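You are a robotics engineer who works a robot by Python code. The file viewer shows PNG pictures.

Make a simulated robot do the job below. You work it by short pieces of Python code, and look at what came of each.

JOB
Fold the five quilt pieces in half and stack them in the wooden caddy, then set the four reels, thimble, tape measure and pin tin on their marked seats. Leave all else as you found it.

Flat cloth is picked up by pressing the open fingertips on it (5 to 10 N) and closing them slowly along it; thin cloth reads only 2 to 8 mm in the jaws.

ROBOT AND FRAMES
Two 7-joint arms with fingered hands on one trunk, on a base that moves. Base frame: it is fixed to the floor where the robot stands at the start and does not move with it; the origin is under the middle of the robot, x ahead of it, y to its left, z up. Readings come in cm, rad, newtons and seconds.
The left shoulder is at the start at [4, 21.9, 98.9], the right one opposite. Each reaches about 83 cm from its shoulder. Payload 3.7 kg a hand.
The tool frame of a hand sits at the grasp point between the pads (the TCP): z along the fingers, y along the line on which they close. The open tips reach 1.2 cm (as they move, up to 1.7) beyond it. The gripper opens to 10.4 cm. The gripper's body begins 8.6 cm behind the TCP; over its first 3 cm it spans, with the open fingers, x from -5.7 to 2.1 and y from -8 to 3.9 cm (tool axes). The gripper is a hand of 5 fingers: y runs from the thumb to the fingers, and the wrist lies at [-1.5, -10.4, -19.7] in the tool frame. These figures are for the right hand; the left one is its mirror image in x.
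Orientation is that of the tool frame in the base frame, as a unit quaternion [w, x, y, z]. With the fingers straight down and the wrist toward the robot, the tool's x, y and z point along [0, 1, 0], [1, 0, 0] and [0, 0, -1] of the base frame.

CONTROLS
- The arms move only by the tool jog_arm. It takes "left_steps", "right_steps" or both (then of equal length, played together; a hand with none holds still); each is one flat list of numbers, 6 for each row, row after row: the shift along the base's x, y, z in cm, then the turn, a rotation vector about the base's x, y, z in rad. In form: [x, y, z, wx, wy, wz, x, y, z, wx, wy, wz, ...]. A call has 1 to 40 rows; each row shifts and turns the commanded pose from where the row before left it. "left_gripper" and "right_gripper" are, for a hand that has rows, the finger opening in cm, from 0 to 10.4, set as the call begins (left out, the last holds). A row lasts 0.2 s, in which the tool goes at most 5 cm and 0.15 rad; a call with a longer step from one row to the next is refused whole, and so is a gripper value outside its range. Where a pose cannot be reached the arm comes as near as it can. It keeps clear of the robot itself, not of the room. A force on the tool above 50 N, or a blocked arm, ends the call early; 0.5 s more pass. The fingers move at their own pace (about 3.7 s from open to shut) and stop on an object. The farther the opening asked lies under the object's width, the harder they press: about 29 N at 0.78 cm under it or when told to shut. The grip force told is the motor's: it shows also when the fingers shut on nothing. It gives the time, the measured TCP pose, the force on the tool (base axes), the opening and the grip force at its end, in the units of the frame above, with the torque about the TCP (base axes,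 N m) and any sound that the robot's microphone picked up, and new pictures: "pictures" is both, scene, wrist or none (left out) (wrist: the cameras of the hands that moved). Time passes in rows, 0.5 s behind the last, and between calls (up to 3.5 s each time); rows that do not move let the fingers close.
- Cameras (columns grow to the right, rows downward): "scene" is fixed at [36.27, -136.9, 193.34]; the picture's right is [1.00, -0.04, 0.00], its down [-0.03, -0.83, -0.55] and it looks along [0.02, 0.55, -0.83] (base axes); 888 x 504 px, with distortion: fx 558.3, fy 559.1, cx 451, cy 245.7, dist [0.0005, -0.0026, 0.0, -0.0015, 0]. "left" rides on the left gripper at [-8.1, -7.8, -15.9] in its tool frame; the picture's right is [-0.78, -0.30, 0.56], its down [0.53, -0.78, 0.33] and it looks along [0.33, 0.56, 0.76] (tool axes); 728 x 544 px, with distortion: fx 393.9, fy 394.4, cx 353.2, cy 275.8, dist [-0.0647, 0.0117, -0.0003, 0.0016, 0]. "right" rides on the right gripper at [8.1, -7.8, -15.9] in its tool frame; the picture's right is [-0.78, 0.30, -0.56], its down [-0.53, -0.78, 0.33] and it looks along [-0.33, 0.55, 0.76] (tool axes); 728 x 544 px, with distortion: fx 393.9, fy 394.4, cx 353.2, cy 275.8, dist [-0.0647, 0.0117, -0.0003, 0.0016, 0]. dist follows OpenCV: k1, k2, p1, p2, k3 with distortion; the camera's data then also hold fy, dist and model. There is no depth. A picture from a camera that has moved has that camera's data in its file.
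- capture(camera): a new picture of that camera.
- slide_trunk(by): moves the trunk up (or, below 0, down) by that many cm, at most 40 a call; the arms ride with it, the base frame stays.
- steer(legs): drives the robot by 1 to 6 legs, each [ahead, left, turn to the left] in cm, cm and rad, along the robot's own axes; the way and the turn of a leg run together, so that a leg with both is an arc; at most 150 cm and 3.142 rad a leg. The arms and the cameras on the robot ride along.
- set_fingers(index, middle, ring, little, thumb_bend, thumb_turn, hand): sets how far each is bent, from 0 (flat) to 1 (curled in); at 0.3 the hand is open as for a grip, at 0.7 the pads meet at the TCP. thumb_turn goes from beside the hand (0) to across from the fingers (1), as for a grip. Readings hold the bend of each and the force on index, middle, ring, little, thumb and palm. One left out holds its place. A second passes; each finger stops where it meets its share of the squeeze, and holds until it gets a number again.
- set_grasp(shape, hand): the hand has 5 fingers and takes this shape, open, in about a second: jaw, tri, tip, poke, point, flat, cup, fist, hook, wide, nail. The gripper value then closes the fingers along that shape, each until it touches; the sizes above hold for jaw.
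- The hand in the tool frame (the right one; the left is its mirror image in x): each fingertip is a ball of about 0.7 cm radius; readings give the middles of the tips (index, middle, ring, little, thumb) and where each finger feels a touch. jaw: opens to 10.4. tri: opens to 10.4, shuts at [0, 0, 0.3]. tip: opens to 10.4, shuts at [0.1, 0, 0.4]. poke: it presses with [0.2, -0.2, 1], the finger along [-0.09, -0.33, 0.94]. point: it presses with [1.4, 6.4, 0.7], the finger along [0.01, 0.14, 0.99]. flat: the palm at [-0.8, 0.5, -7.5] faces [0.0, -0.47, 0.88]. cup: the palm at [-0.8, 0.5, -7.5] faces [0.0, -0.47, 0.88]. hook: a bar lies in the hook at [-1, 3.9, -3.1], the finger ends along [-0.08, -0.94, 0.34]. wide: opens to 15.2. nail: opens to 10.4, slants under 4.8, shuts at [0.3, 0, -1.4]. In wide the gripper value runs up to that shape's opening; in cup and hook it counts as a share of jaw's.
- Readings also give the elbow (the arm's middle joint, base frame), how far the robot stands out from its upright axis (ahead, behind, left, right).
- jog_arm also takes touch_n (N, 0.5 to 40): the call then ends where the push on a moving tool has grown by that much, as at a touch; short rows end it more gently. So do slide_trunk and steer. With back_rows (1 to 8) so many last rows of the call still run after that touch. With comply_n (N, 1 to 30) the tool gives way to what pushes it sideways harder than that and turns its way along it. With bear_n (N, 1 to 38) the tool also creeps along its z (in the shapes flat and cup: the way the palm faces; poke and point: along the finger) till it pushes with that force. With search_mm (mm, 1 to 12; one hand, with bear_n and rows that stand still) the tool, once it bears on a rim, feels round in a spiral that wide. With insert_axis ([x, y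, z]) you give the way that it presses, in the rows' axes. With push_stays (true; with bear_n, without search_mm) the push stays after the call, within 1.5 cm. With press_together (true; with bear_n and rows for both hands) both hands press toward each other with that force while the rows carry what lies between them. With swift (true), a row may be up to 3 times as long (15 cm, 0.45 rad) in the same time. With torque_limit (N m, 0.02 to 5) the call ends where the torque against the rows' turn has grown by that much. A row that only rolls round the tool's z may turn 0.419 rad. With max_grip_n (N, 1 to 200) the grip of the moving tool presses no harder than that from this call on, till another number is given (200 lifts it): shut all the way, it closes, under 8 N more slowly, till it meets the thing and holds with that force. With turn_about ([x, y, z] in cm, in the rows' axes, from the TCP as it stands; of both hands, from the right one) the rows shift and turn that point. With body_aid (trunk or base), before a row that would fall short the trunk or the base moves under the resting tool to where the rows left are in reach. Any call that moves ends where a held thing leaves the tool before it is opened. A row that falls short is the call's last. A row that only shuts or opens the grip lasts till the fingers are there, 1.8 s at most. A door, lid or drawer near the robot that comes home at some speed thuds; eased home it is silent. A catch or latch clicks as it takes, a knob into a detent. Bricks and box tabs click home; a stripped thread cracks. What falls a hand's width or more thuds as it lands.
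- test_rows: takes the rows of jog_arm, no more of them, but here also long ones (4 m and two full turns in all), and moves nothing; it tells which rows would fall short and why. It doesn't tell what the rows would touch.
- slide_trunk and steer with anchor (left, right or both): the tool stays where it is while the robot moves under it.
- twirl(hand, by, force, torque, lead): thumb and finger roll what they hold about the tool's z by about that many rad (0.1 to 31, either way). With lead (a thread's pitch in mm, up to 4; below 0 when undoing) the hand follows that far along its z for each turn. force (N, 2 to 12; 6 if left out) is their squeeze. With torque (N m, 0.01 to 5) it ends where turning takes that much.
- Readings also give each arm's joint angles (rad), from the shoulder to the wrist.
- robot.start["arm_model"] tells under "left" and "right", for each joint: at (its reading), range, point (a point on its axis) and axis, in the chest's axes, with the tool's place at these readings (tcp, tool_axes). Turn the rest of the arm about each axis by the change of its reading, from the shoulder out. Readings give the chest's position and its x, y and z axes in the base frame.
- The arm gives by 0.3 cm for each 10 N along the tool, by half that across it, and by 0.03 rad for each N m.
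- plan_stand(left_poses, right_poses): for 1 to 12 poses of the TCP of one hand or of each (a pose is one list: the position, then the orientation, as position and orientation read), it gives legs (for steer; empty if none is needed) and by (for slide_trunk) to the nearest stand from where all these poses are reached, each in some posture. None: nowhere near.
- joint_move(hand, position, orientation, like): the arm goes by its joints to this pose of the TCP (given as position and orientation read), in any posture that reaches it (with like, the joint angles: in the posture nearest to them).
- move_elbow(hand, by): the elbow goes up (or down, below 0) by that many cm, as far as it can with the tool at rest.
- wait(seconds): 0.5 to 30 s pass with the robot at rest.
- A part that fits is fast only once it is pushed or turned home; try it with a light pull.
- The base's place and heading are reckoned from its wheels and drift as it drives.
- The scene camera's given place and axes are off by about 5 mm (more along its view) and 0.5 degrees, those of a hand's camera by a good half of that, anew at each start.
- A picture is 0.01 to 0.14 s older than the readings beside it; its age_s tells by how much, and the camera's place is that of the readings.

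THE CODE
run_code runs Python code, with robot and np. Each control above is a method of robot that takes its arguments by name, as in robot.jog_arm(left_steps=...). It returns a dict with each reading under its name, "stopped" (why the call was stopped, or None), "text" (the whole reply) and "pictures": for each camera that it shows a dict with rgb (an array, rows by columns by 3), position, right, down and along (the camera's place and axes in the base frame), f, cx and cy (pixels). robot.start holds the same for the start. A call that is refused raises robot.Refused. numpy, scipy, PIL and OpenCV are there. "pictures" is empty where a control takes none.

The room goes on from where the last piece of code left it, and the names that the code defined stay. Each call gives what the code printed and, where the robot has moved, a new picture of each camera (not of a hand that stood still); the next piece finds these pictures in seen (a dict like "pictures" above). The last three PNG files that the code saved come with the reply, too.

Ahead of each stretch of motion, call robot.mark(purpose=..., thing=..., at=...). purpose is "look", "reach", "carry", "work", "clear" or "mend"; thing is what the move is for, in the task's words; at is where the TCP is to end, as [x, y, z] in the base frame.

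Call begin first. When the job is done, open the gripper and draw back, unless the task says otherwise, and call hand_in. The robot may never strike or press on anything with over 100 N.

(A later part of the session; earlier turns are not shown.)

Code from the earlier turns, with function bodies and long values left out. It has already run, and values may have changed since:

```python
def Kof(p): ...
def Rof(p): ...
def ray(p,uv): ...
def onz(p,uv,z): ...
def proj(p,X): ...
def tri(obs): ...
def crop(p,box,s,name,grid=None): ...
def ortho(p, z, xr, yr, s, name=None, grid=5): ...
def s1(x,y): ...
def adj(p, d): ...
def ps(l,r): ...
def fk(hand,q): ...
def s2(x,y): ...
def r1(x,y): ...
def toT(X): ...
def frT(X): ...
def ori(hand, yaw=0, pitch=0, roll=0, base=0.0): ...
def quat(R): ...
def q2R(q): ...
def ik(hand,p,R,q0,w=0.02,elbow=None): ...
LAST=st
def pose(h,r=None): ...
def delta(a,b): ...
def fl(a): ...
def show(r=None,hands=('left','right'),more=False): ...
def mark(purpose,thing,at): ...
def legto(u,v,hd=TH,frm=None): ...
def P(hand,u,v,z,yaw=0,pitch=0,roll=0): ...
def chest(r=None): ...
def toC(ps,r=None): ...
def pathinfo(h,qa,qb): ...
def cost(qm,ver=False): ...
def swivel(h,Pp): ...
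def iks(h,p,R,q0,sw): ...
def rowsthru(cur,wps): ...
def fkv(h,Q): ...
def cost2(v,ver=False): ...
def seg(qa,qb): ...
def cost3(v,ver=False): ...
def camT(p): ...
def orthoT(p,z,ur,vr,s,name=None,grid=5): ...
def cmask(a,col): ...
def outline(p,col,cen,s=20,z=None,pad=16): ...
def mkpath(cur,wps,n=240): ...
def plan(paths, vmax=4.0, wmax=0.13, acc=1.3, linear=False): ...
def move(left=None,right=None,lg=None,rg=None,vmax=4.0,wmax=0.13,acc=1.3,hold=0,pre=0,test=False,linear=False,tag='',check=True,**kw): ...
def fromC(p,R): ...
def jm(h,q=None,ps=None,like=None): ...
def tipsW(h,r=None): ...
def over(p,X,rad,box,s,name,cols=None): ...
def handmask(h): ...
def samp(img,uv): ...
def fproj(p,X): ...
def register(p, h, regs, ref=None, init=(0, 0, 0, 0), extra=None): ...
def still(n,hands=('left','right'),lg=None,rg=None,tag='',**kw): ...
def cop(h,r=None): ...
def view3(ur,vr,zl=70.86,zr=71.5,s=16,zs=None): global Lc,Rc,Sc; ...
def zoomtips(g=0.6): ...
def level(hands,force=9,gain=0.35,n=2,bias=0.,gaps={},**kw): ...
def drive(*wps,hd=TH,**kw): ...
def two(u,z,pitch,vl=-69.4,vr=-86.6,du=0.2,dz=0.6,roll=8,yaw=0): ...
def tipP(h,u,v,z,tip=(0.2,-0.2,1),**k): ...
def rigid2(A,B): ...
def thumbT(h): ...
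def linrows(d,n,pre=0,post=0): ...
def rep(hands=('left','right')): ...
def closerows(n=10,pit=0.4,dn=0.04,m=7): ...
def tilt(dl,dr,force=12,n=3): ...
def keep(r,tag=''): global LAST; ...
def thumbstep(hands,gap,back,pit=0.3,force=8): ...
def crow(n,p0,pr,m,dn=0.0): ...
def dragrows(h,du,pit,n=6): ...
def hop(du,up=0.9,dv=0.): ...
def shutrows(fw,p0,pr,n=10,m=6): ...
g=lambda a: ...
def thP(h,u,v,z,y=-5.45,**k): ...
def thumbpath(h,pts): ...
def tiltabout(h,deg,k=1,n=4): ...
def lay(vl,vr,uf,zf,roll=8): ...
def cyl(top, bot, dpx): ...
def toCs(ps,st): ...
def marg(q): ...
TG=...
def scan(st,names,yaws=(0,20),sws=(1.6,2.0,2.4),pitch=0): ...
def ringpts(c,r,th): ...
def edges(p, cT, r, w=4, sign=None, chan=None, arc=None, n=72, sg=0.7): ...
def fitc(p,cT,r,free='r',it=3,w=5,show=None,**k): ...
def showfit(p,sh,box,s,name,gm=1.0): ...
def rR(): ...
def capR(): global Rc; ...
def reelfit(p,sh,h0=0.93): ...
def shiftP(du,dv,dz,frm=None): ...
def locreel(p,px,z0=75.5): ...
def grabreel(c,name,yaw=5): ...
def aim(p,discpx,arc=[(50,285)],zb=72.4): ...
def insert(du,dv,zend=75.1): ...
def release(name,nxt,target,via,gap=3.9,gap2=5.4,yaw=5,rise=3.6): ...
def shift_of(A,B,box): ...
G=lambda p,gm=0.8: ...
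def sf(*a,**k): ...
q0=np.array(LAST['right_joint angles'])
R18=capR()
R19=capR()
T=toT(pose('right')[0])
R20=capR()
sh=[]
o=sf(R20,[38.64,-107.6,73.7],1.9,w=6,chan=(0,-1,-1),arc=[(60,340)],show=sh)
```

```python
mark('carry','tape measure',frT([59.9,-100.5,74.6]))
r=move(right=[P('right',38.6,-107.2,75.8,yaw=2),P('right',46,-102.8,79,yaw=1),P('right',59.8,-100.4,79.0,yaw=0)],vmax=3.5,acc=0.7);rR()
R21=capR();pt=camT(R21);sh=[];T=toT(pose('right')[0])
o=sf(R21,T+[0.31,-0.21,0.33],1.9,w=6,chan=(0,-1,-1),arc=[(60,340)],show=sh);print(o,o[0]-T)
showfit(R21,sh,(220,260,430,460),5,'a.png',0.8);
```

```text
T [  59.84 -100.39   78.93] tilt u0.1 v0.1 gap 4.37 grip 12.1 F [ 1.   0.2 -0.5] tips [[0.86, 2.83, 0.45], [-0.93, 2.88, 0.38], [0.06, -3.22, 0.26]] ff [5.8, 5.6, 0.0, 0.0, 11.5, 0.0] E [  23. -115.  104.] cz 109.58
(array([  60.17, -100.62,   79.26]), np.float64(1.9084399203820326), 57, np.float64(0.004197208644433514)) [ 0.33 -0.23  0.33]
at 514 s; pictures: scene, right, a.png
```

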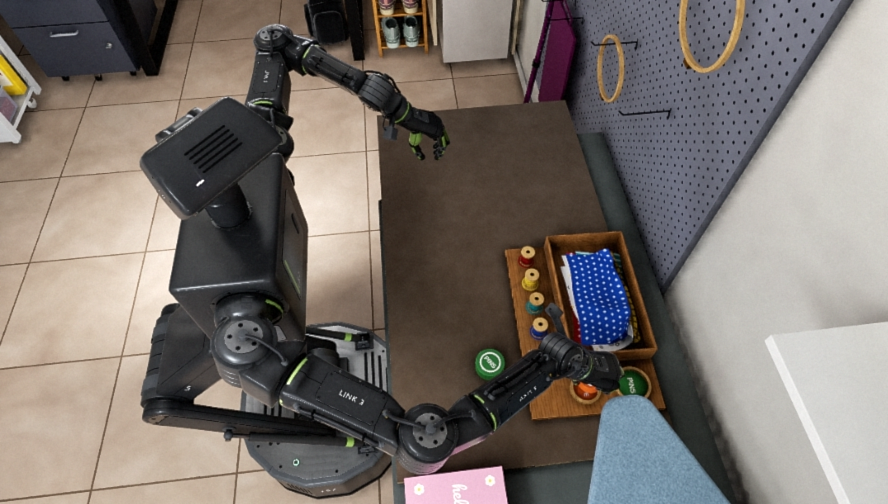

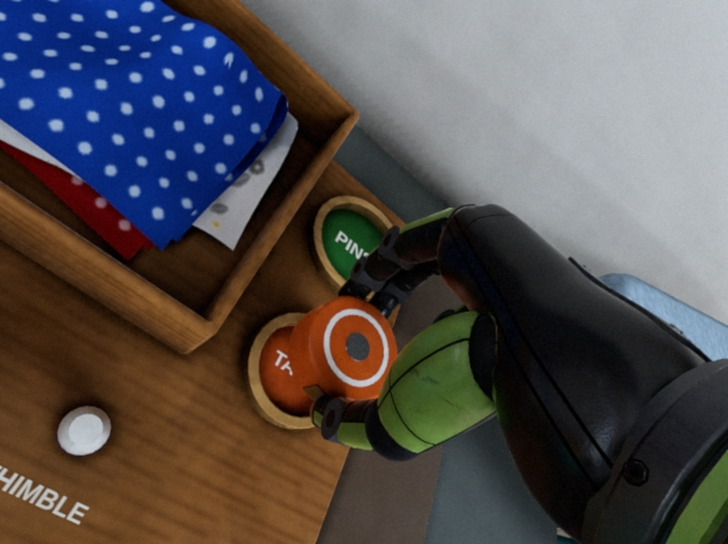

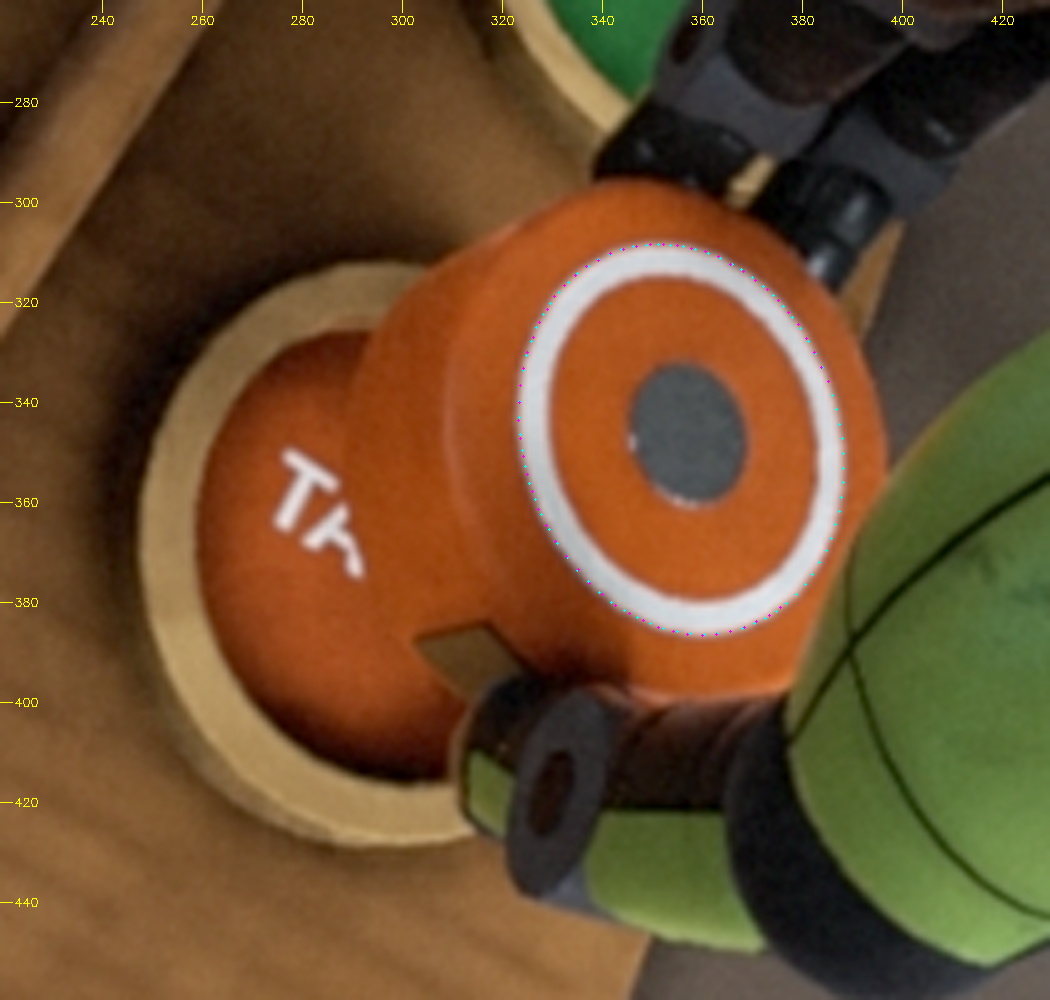

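```python
sh=[]
for zt in(73.4,73.6):
    i=sf(R21,onz(pt,(300,369),zt),2.8,w=4,arc=[(85,235)],show=sh);e=sf(R21,i[0],3.42,w=3,arc=[(170,265),(80,100)],show=sh)
    print(zt,i,e,i[0]-o[0])
ft=sf(R21,o[0]-[0,0,2.3],2.62,free=None,w=3,arc=[(200,250)],show=sh);print('tape foot',ft)
showfit(R21,sh,(220,260,430,460),5,'a.png',0.8);
```

```text
73.4 (array([  60.06, -100.7 ,   73.4 ]), np.float64(2.8242526614118764), 29, np.float64(0.0035167863793419407)) (array([  60.06, -100.71,   73.4 ]), np.float64(3.4520960310778377), 25, np.float64(0.005632102212439705)) [-0.11 -0.09 -5.86]
73.6 (array([  59.98, -100.63,   73.6 ]), np.float64(2.797415005382686), 29, np.float64(0.0036995084879558604)) (array([  59.99, -100.63,   73.6 ]), np.float64(3.4199526664863757), 25, np.float64(0.005581011665115376)) [-0.19 -0.01 -5.66]
tape foot (array([  60.22, -100.61,   76.96]), 2.62, 10, np.float64(0.00436176096676788))
at 514 s; pictures: a.png
```

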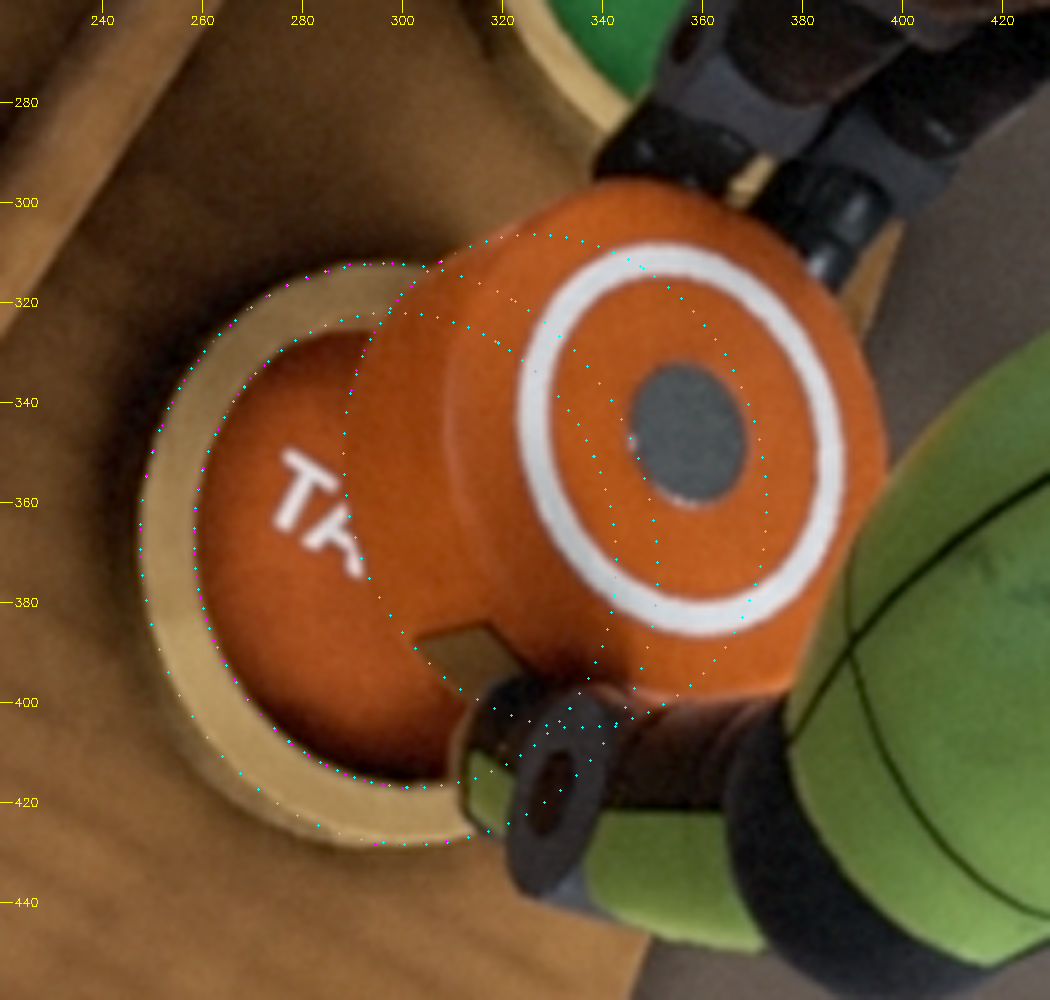

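```python
z=pose('right')[0][2]
r=move(right=[shiftP(-0.18,-0.03,-1.5),shiftP(-0.18,-0.03,74.25-z)],vmax=0.45,acc=0.22,touch_n=3,linear=True);rR()
R22=capR();pt=camT(R22);sh=[];T=toT(pose('right')[0])
o=sf(R22,T+[0.33,-0.23,0.33],1.9,w=6,chan=(0,-1,-1),arc=[(60,340)],show=sh);print(o,o[0]-T)
e=sf(R22,[60.0,-100.65,73.55],3.43,free=None,w=4,arc=[(170,265)],show=sh);print(e)
showfit(R22,sh,(250,260,430,440),5,'a.png',0.7);
```

```text
!! stopped in row 12 (right hand): the force on the tool changed by as much as was asked; the commanded pose now lies on the row's line, as far along as the tool got
STOPPED stopped in row 12 (right hand): the force on the tool changed by as much as was asked; the commanded pose now lies on the row's line, as far along as the tool got
T [  59.71 -100.43   74.97] tilt u0.2 v0.1 gap 4.37 grip 12.3 F [0.6 0.3 0.7] tips [[0.86, 2.83, 0.45], [-0.93, 2.88, 0.38], [0.1, -3.26, 0.3]] ff [6.9, 5.5, 0.0, 0.0, 11.4, 0.1] E [  23. -114.  102.] cz 109.58
(array([  60.02, -100.61,   75.3 ]), np.float64(1.9069077644895664), 57, np.float64(0.003941313233863042)) [ 0.31 -0.19  0.33]
(array([  60.07, -100.74,   73.55]), 3.43, 18, np.float64(0.004943256463230794))
at 517 s; pictures: scene, right, a.png
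```

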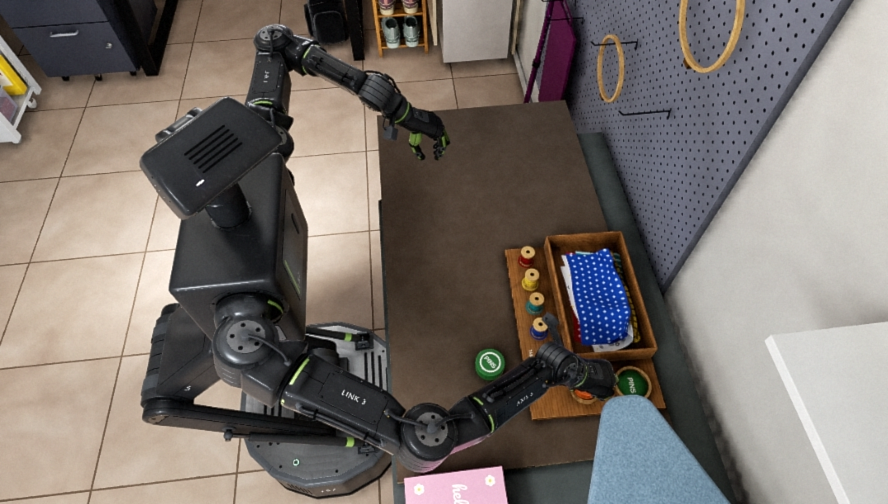

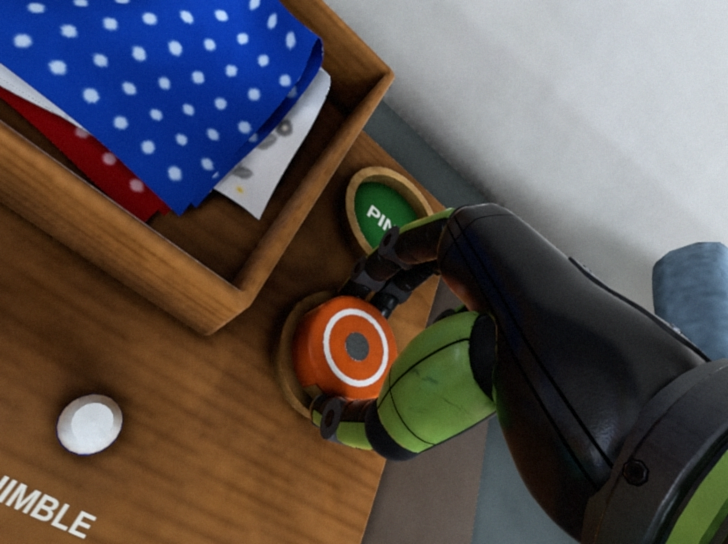

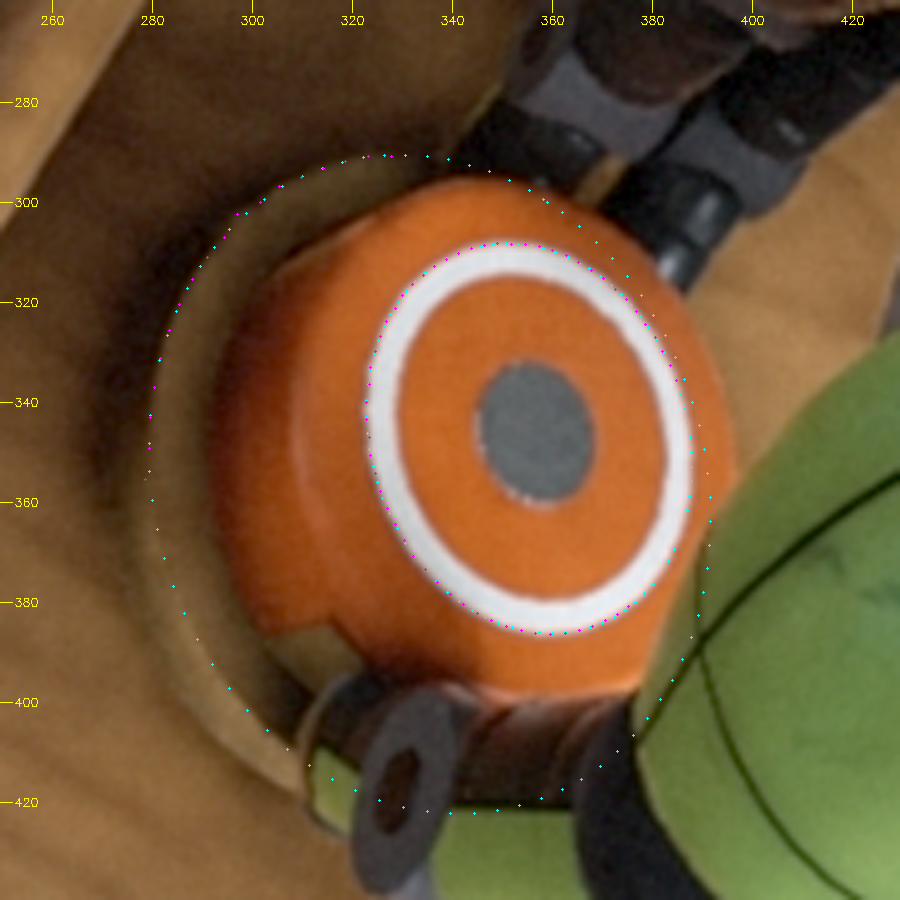

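```python
mark('clear','tape measure',pose('right')[0]+[0,0,3.6])
r=move(right=[shiftP(0,0,3.8)],rg=5.9,pre=3,vmax=1.8,acc=0.5);rR()
R23=capR();pt=camT(R23);sh=[]
o=sf(R23,[60.02,-100.65,75.0],1.906,free='z',w=6,chan=(0,-1,-1),show=sh);print(o)
e=sf(R23,[60.0,-100.65,73.55],3.43,free=None,w=4,arc=[(170,265)],show=sh);print(e)
showfit(R23,sh,(230,280,410,460),4,'b.png',0.7)
mark('reach','pin tin',frT([40.0,-92.1,73.8]))
r=move(right=[P('right',52,-98,80,yaw=0),P('right',40.0,-92.05,79,yaw=0)],rg=8.5,vmax=3.5,acc=0.8);rR()
R24=capR();pt=camT(R24);sh=[]
o=sf(R24,[40.4,-92.1,74.0],2.44,w=6,chan=(-1,0,-1),show=sh);print(o)
e=sf(R24,o[0],3.3,w=3,arc=[(250,60)],show=sh);print(e)
showfit(R24,sh,(210,280,390,460),5,'a.png',0.8);
```

```text
T [  59.66 -100.45   78.77] tilt u0.1 v0.1 gap 5.97 grip 0.1 F [ 1.   0.2 -0.5] tips [[0.87, 3.73, 0.39], [-0.91, 3.69, 0.4], [-0.07, -3.81, 0.29]] ff [0.0, 0.1, 0.0, 0.0, 0.0, 0.0] E [  23. -115.  104.] cz 109.58
(array([  60.02, -100.66,   74.85]), 1.906, 72, np.float64(0.00740007405669745))
(array([  60.11, -100.7 ,   73.55]), 3.43, 20, np.float64(0.006870266571639583))
T [ 39.98 -91.97  78.96] tilt u-0.2 v0.2 gap 8.5 grip 0.1 F [ 0.8  0.4 -0.2] tips [[0.9, 4.81, 0.45], [-0.88, 5.03, 0.37], [0.03, -5.16, 0.28]] ff [0.0, 0.0, 0.1, 0.0, 0.0, 0.1] E [  19. -121.  103.] cz 109.5
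(array([ 40.17, -92.27,  74.  ]), np.float64(2.4164240443536578), 72, np.float64(0.004198575374308566))
(array([ 40.1, -92.2,  74. ]), np.float64(3.3120645642138324), 34, np.float64(0.006004982443222007))
at 522 s; pictures: scene, right, b.png, a.png
```

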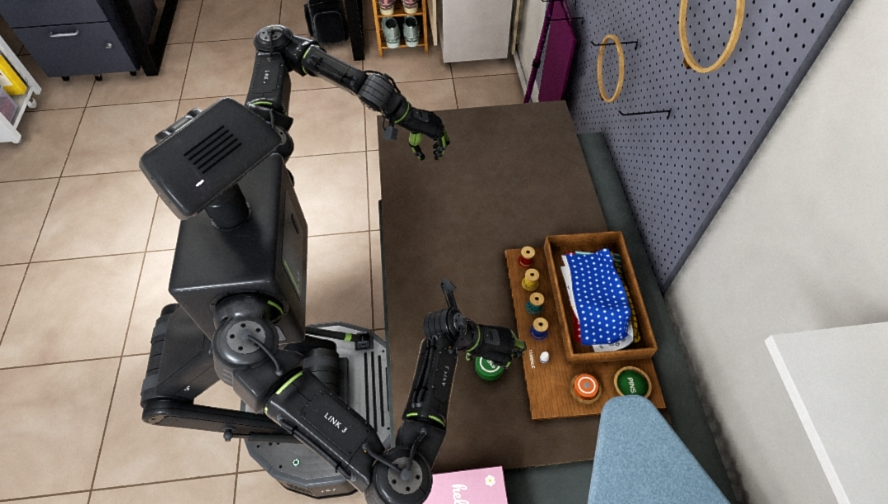

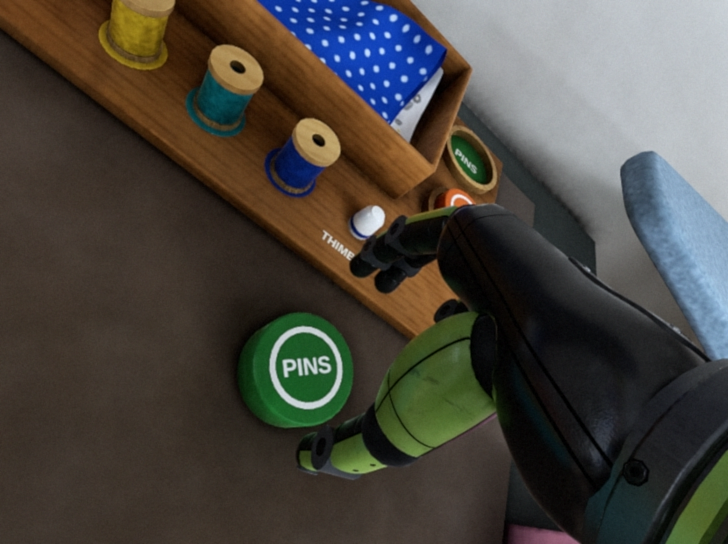

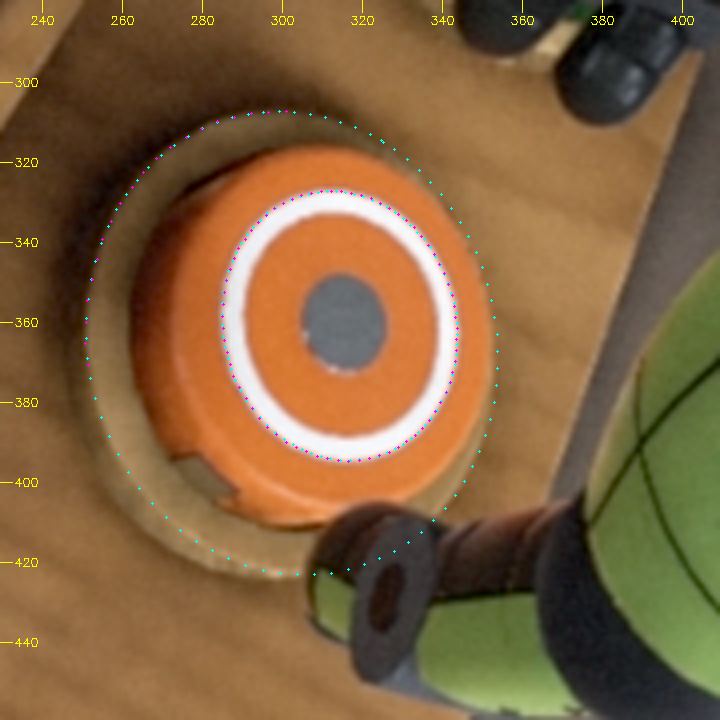

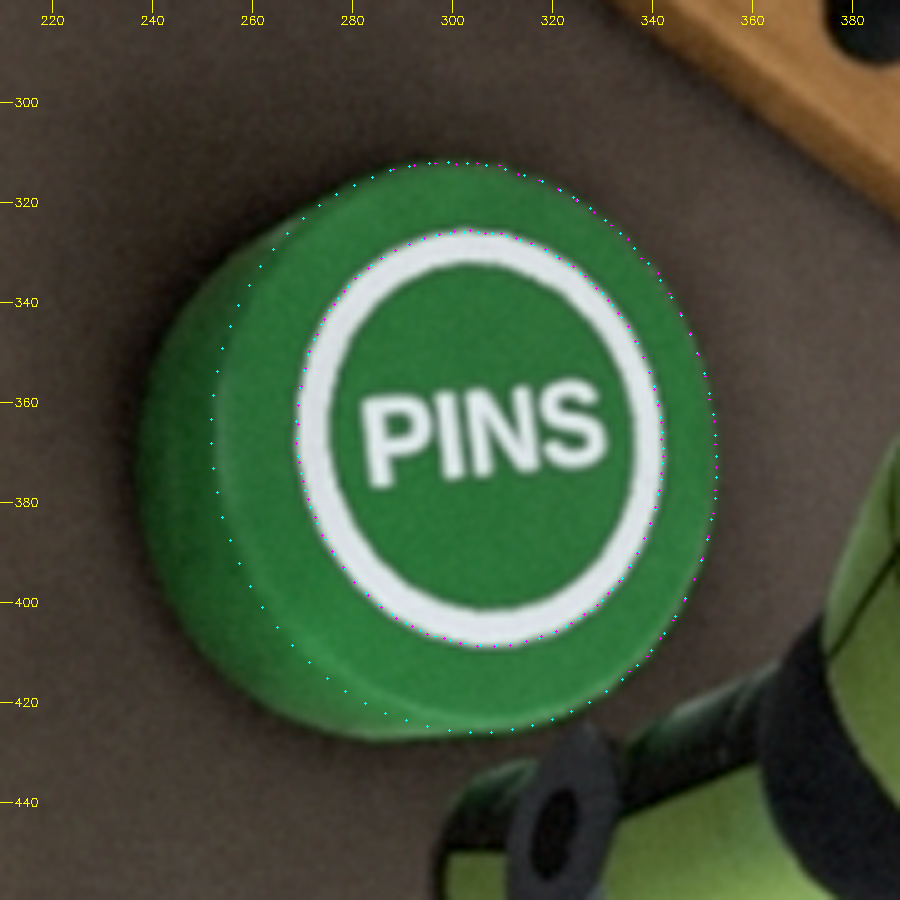

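```python
r=move(right=[P('right',39.85,-92.1,76,yaw=0),P('right',39.85,-92.1,73.8,yaw=0)],vmax=1.6,acc=0.45);rR()
r=still(6,hands=('right',),rg=5.3,max_grip_n=14);rR()
R25=capR();pt=camT(R25);sh=[];T=toT(pose('right')[0])
o=sf(R25,[40.17,-92.27,73.95],2.42,w=6,chan=(-1,0,-1),arc=[(70,330)],show=sh);print(o,o[0]-T);tin_off=o[0]-T
showfit(R25,sh,(250,260,430,440),5,'a.png',0.8);
```

```text
T [ 39.89 -92.15  73.82] tilt u-0.2 v0.2 gap 8.5 grip 0.0 F [0.9 0.2 0.2] tips [[0.9, 4.81, 0.45], [-0.88, 5.03, 0.37], [0.03, -5.16, 0.28]] ff [0.0, 0.0, 0.1, 0.0, 0.0, 0.1] E [  18. -120.  100.] cz 109.51
T [ 39.87 -92.15  73.8 ] tilt u-0.2 v0.2 gap 5.81 grip 14.1 F [0.9 0.4 0.1] tips [[0.95, 3.7, 0.37], [-0.9, 3.56, 0.39], [0.07, -3.7, 0.32]] ff [6.8, 6.4, 0.0, 0.0, 13.4, 0.1] E [  18. -120.  100.] cz 109.5
(array([ 40.36, -92.38,  73.95]), np.float64(2.439239507159551), 53, np.float64(0.004193976634811136)) [ 0.49 -0.23  0.15]
at 526 s; pictures: scene, right, a.png
```

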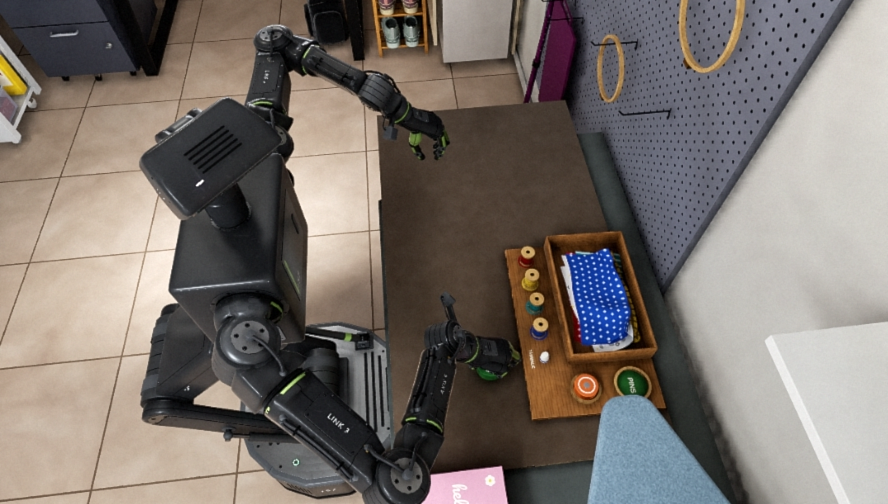

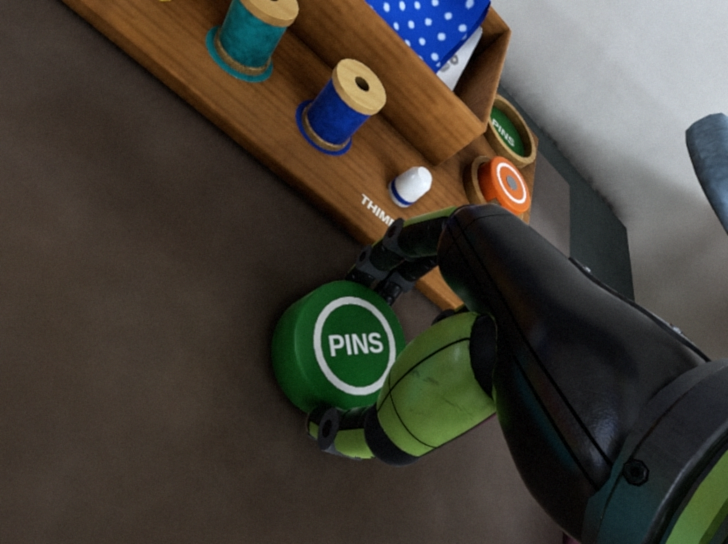

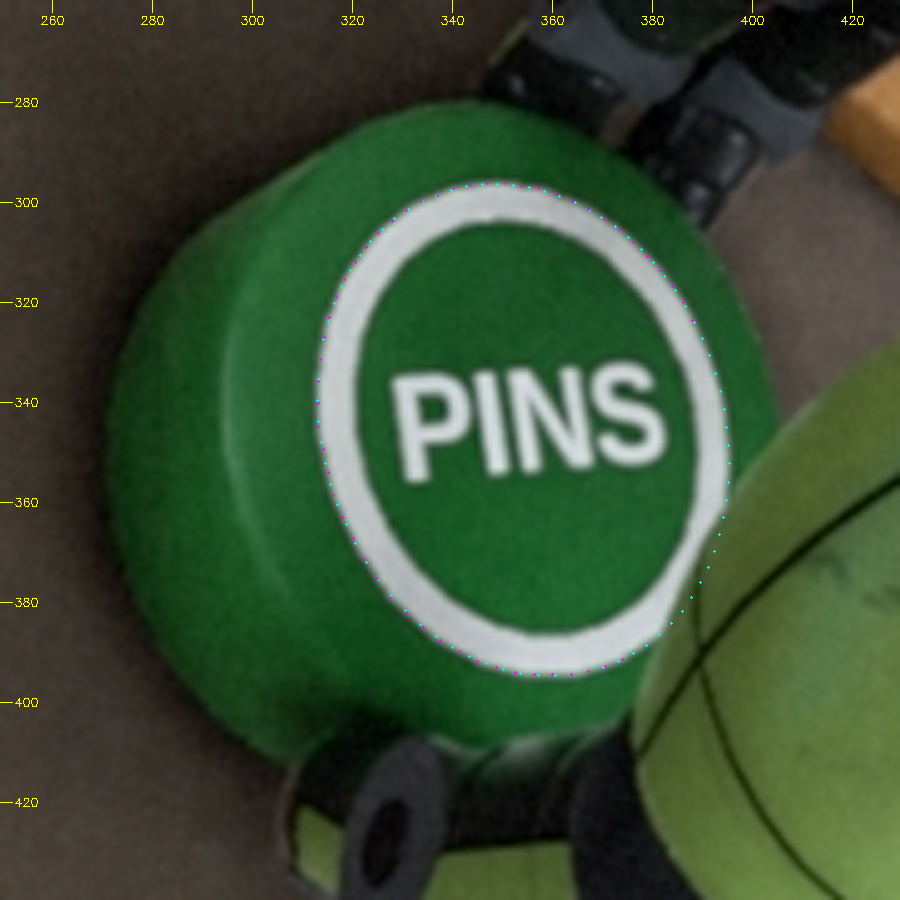

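```python
mark('carry','pin tin',frT([70.3,-100.6,75.0]))
r=move(right=[P('right',40.2,-92.5,76.5,yaw=0),P('right',44,-95.5,79.8,yaw=-2),P('right',50,-99,80,yaw=-4)],vmax=3.0,acc=0.6);rR()
R26=capR();pt=camT(R26);sh=[];T=toT(pose('right')[0])
o=sf(R26,T+tin_off,2.43,w=6,chan=(-1,0,-1),arc=[(70,330)],show=sh);print(o,o[0]-T)
if LAST['right_finger_force']>8:
    r=keep(robot.steer(legs=[[0.5,0.,0.48]],anchor='right'));print(r['stopped'],LAST['robot x, y, heading']);rR()
    move(right=[P('right',60,-100,80,yaw=-6),P('right',70.2,-100.5,79.6,yaw=-7),P('right',70.2,-100.5,74.6,yaw=-7)],test=True)
```

```text
T [ 49.97 -98.95  79.99] tilt u-0.0 v-0.5 gap 5.81 grip 13.8 F [1.  0.4 0. ] tips [[0.95, 3.7, 0.37], [-0.9, 3.56, 0.39], [0.07, -3.7, 0.32]] ff [6.9, 6.4, 0.0, 0.0, 13.4, 0.1] E [  19. -120.  104.] cz 109.58
(array([ 50.46, -99.22,  80.14]), np.float64(2.445337652549322), 53, np.float64(0.0054744319352106885)) [ 0.49 -0.27  0.15]
None [-1.02, -76.95, 0.539]
T [ 49.98 -98.86  80.04] tilt u0.2 v-0.4 gap 5.73 grip 13.8 F [ 0.7  0.9 -0.7] tips [[0.95, 3.7, 0.37], [-0.9, 3.56, 0.39], [0.07, -3.7, 0.32]] ff [6.8, 6.4, 0.1, 0.0, 13.4, 0.0] E [  23. -122.  109.] cz 109.5
9 rows: every row is in reach
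right fingertips at the last pose, as now bent (base frame): [[81.0, -94.3, 74.2], [80.8, -96.1, 74.2], [76.8, -97.5, 81.2], [76.5, -98.7, 81.7], [73.6, -94.9, 74.3]]
at 533 s; pictures: scene, right, left
```

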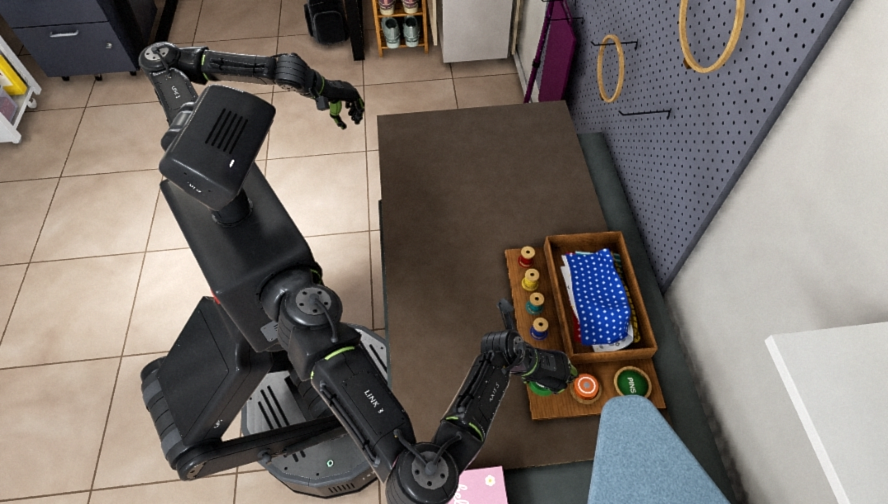

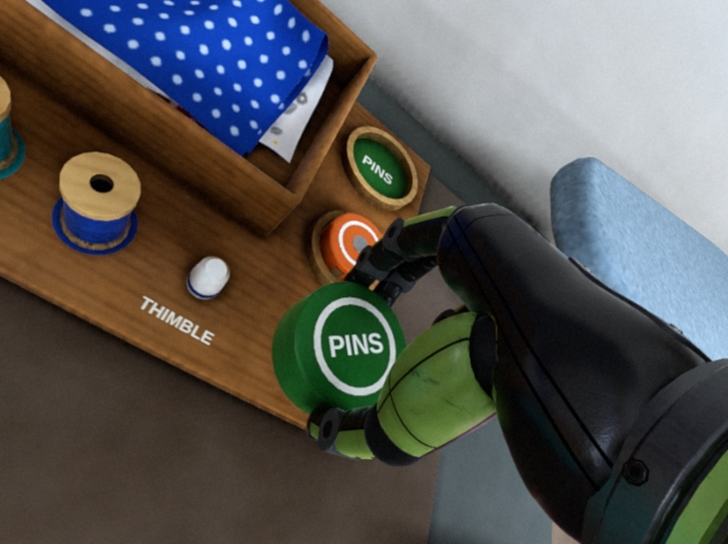

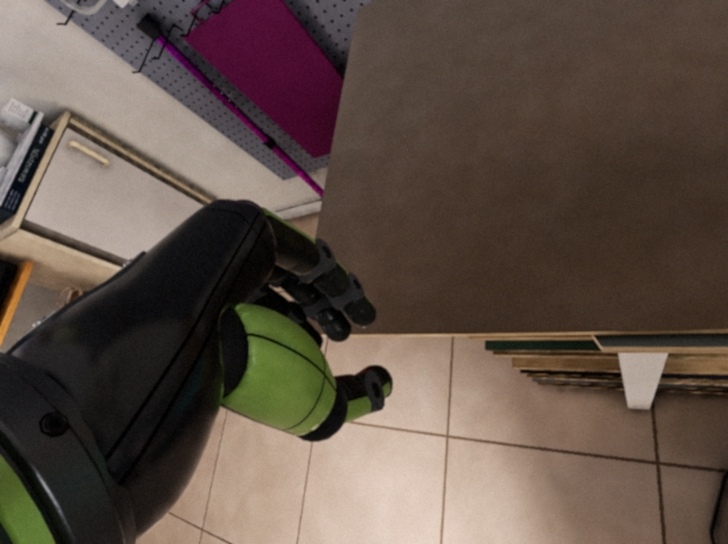

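```python
R27=capR();pt=camT(R27);sh=[]
for p,px in[(R26,None),(R27,(382,167))]:
    q=camT(p);c0=onz(q,px,73.55) if px else [70.7,-101,73.55]
    e=sf(p,c0,4.1,w=6,arc=[(220,60)]);i=sf(p,e[0],3.48,w=2.5);print(e,i)
seat=i[0];print('iron tip',onz(pt,(592,157),87.8),proj(pt,[66.32,-108.8,87.84]))
tgt=seat[:2]-[0.47,-0.3];print(tgt)
if abs(tgt[1]+100.6)<1.2 and abs(tgt[0]-70.3)<1.5:
    r=move(right=[P('right',60,tgt[1]+0.9,80,yaw=-6),P('right',tgt[0],tgt[1]+0.1,79.7,yaw=-7)],vmax=2.6,acc=0.6);rR()
    R28=capR();pt=camT(R28);sh=[];T=toT(pose('right')[0])
    o=sf(R28,T+[0.47,-0.3,0.15],2.44,w=6,chan=(-1,0,-1),arc=[(70,330)],show=sh);print(o,o[0]-T)
    for zt in(73.4,73.6):
        i=sf(R28,[seat[0],seat[1],zt],3.5,w=7,arc=[(90,235)],show=sh);e=sf(R28,i[0],4.12,w=3,arc=[(170,262)],show=sh);print(zt,i,e,i[0]-o[0])
    showfit(R28,sh,(210,260,430,460),5,'a.png',0.8)
```

```text
(array([  70.56, -101.09,   73.55]), np.float64(3.793263535549116), 37, np.float64(0.0424892932975971)) (array([  70.73, -101.46,   73.55]), np.float64(3.4689505152599396), 72, np.float64(0.02362978249037972))
(array([  70.44, -100.65,   73.55]), np.float64(4.005452516392605), 32, np.float64(0.0647742522036503)) (array([  70.64, -100.72,   73.55]), np.float64(3.8028390923497364), 58, np.float64(0.0391782205552087))
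iron tip [  67.59 -109.06   87.8 ] [592.31 166.39]
[  70.17 -100.42]
T [  70.15 -100.19   79.67] tilt u-0.2 v0.0 gap 5.73 grip 13.6 F [ 0.7  1.1 -0.6] tips [[0.95, 3.7, 0.37], [-0.9, 3.56, 0.39], [0.18, -3.78, 0.29]] ff [6.9, 6.4, 0.0, 0.1, 13.4, 0.1] E [  33. -112.  105.] cz 109.33
(array([  70.6 , -100.44,   79.82]), np.float64(2.4381409181696543), 52, np.float64(0.004581992567658011)) [ 0.44 -0.25  0.15]
73.4 (array([  70.76, -100.75,   73.4 ]), np.float64(3.533388897173799), 28, np.float64(0.005971819626833463)) (array([  70.8 , -100.66,   73.4 ]), np.float64(4.077621870578281), 18, np.float64(0.0067852378436064065)) [ 0.17 -0.31 -6.42]
73.6 (array([  70.7 , -100.66,   73.6 ]), np.float64(3.5015433935339977), 28, np.float64(0.005932204991945245)) (array([  70.73, -100.58,   73.6 ]), np.float64(4.040596238017181), 18, np.float64(0.006771310733749036)) [ 0.1  -0.22 -6.22]
at 536 s; pictures: scene, right, a.png
```

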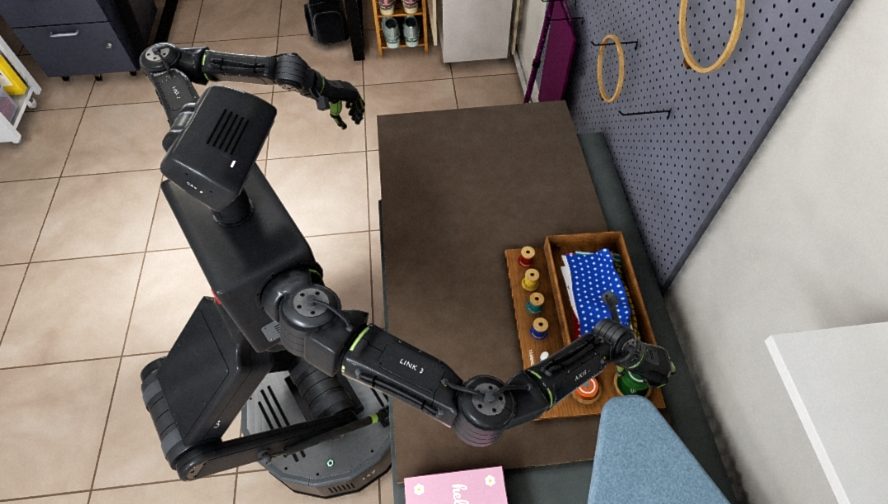

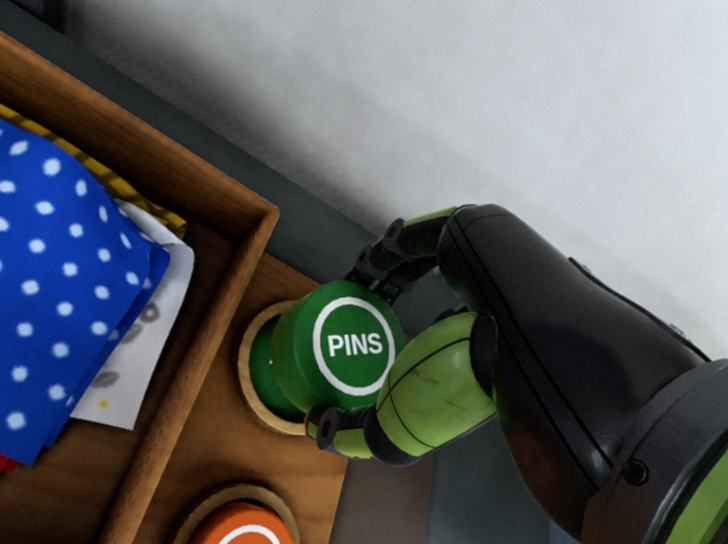

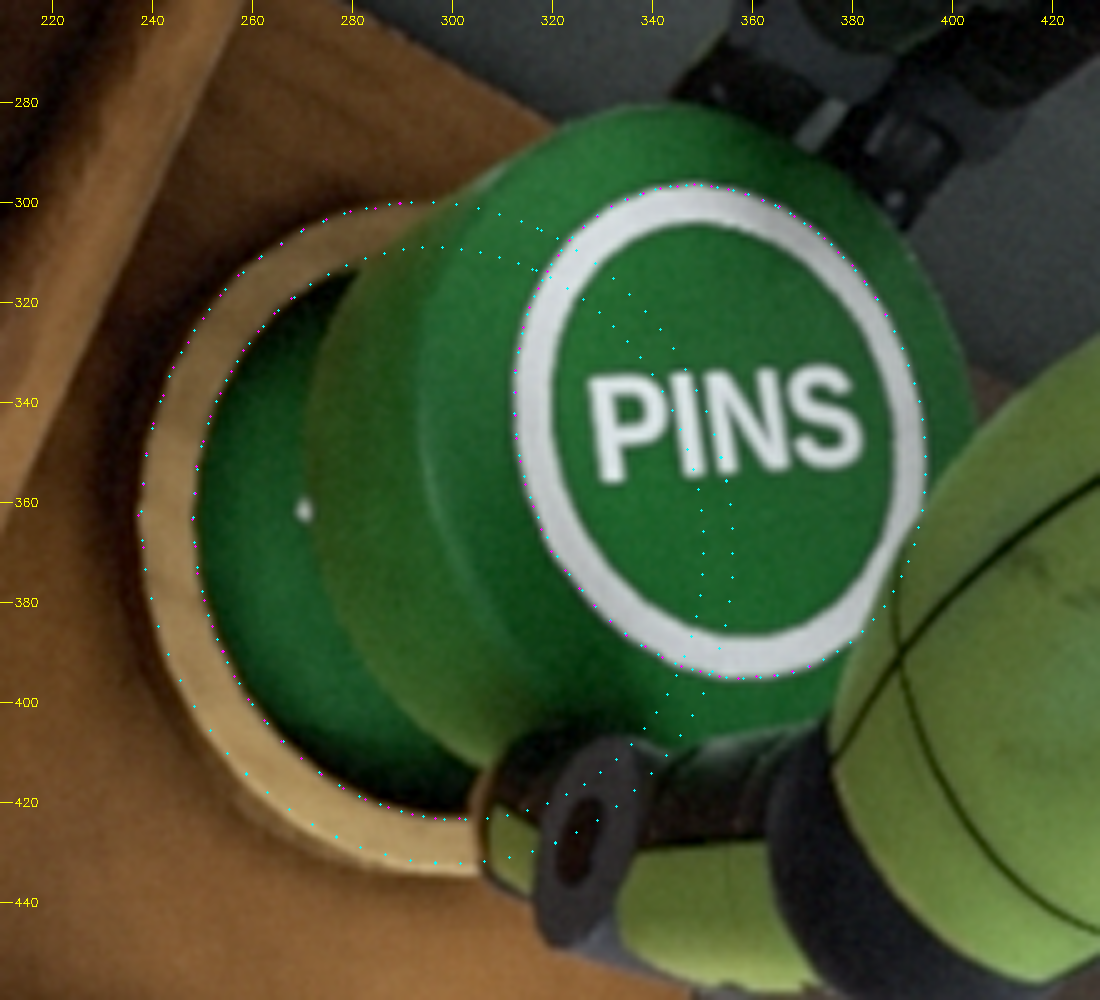

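```python
z=pose('right')[0][2]
r=move(right=[shiftP(0.14,-0.28,-1.8),shiftP(0.14,-0.28,74.6-z)],vmax=0.45,acc=0.22,touch_n=3,linear=True);rR()
R29=capR();pt=camT(R29);sh=[];T=toT(pose('right')[0])
o=sf(R29,T+[0.44,-0.25,0.15],2.44,w=6,chan=(-1,0,-1),arc=[(70,330)],show=sh);print(o,o[0]-T)
e=sf(R29,[70.73,-100.7,73.55],4.12,free=None,w=4,arc=[(170,262)],show=sh);print(e)
showfit(R29,sh,(240,250,430,440),5,'a.png',0.7);
```

```text
!! stopped in row 13 (right hand): the force on the tool changed by as much as was asked; the commanded pose now lies on the row's line, as far along as the tool got
STOPPED stopped in row 13 (right hand): the force on the tool changed by as much as was asked; the commanded pose now lies on the row's line, as far along as the tool got
T [  70.3  -100.41   74.94] tilt u-0.1 v0.1 gap 5.69 grip 13.4 F [1.2 0.7 0.8] tips [[0.95, 3.7, 0.37], [-0.9, 3.56, 0.39], [0.18, -3.78, 0.29]] ff [7.1, 6.4, 0.0, 0.1, 13.4, 0.1] E [  34. -111.  103.] cz 109.33
(array([  70.76, -100.7 ,   75.09]), np.float64(2.4367317466928125), 52, np.float64(0.0062463739049847256)) [ 0.47 -0.29  0.15]
(array([  70.71, -100.69,   73.55]), 4.12, 18, np.float64(0.009654401396512302))
at 540 s; pictures: scene, right, a.png
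```

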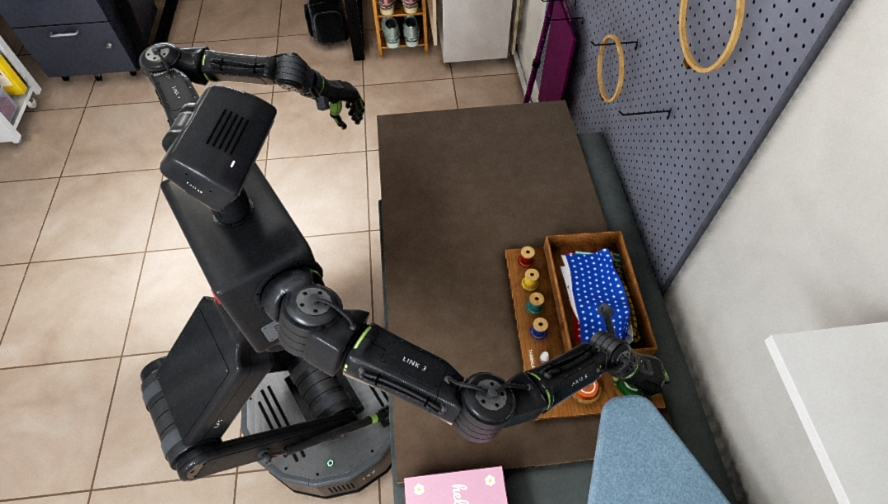

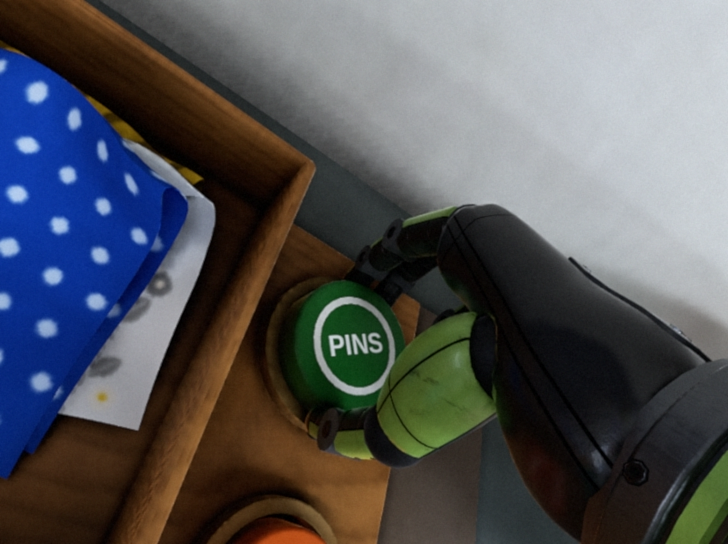

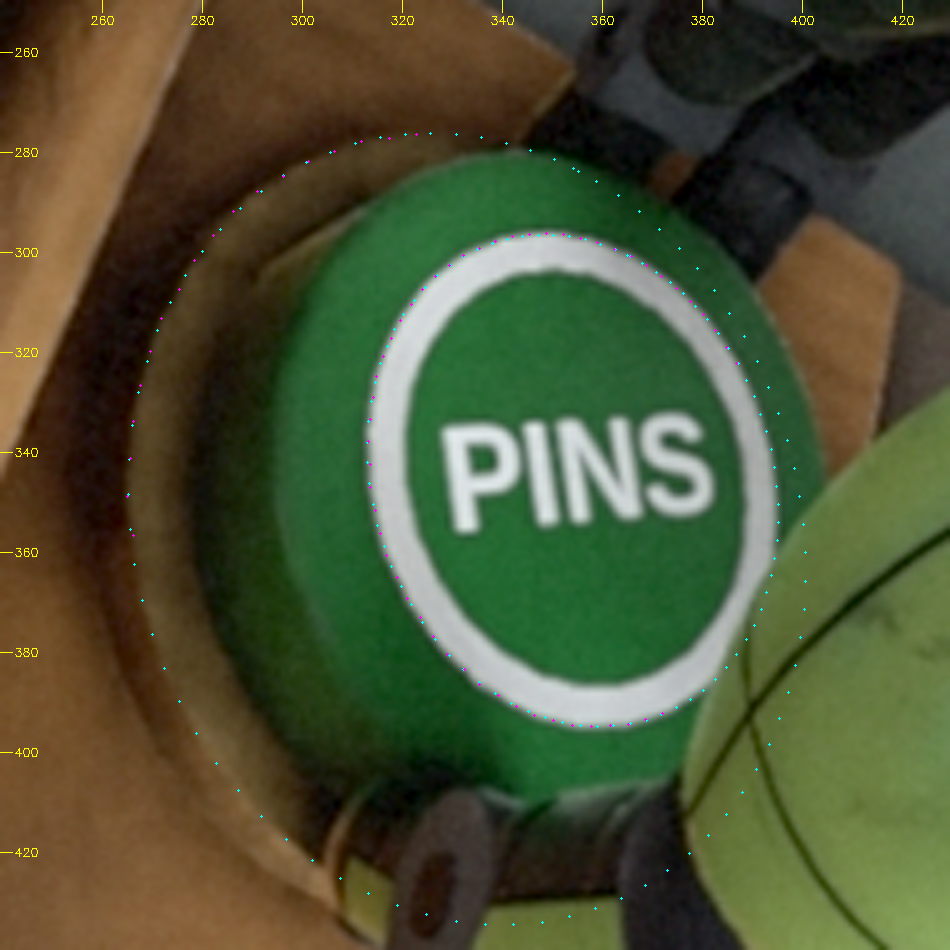

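```python
mark('clear','pin tin',frT([40,-88,86]))
r=move(right=[shiftP(0,0,2.5),P('right',68,-99.8,80.5,yaw=-7),P('right',55,-95,84,yaw=-3),P('right',42,-86,82,yaw=5)],rg=7.4,pre=3,vmax=3.5,acc=0.6);rR()
R30=capR();Sc=robot.capture(camera='scene')['pictures']['scene']
crop(Sc,(490,220,680,430),5,'a.png',20);crop(G(R30),(0,0,560,420),2,'b.png',20);
```

```text
T [ 42.11 -86.03  82.01] tilt u0.0 v-0.2 gap 7.45 grip 0.0 F [ 1.   0.7 -0.3] tips [[0.79, 4.45, 0.44], [-0.96, 4.48, 0.42], [0.02, -4.5, 0.3]] ff [0.0, 0.0, 0.0, 0.0, 0.2, 0.1] E [  29. -117.  106.] cz 109.32
at 545 s; pictures: scene, right, a.png, b.png
```

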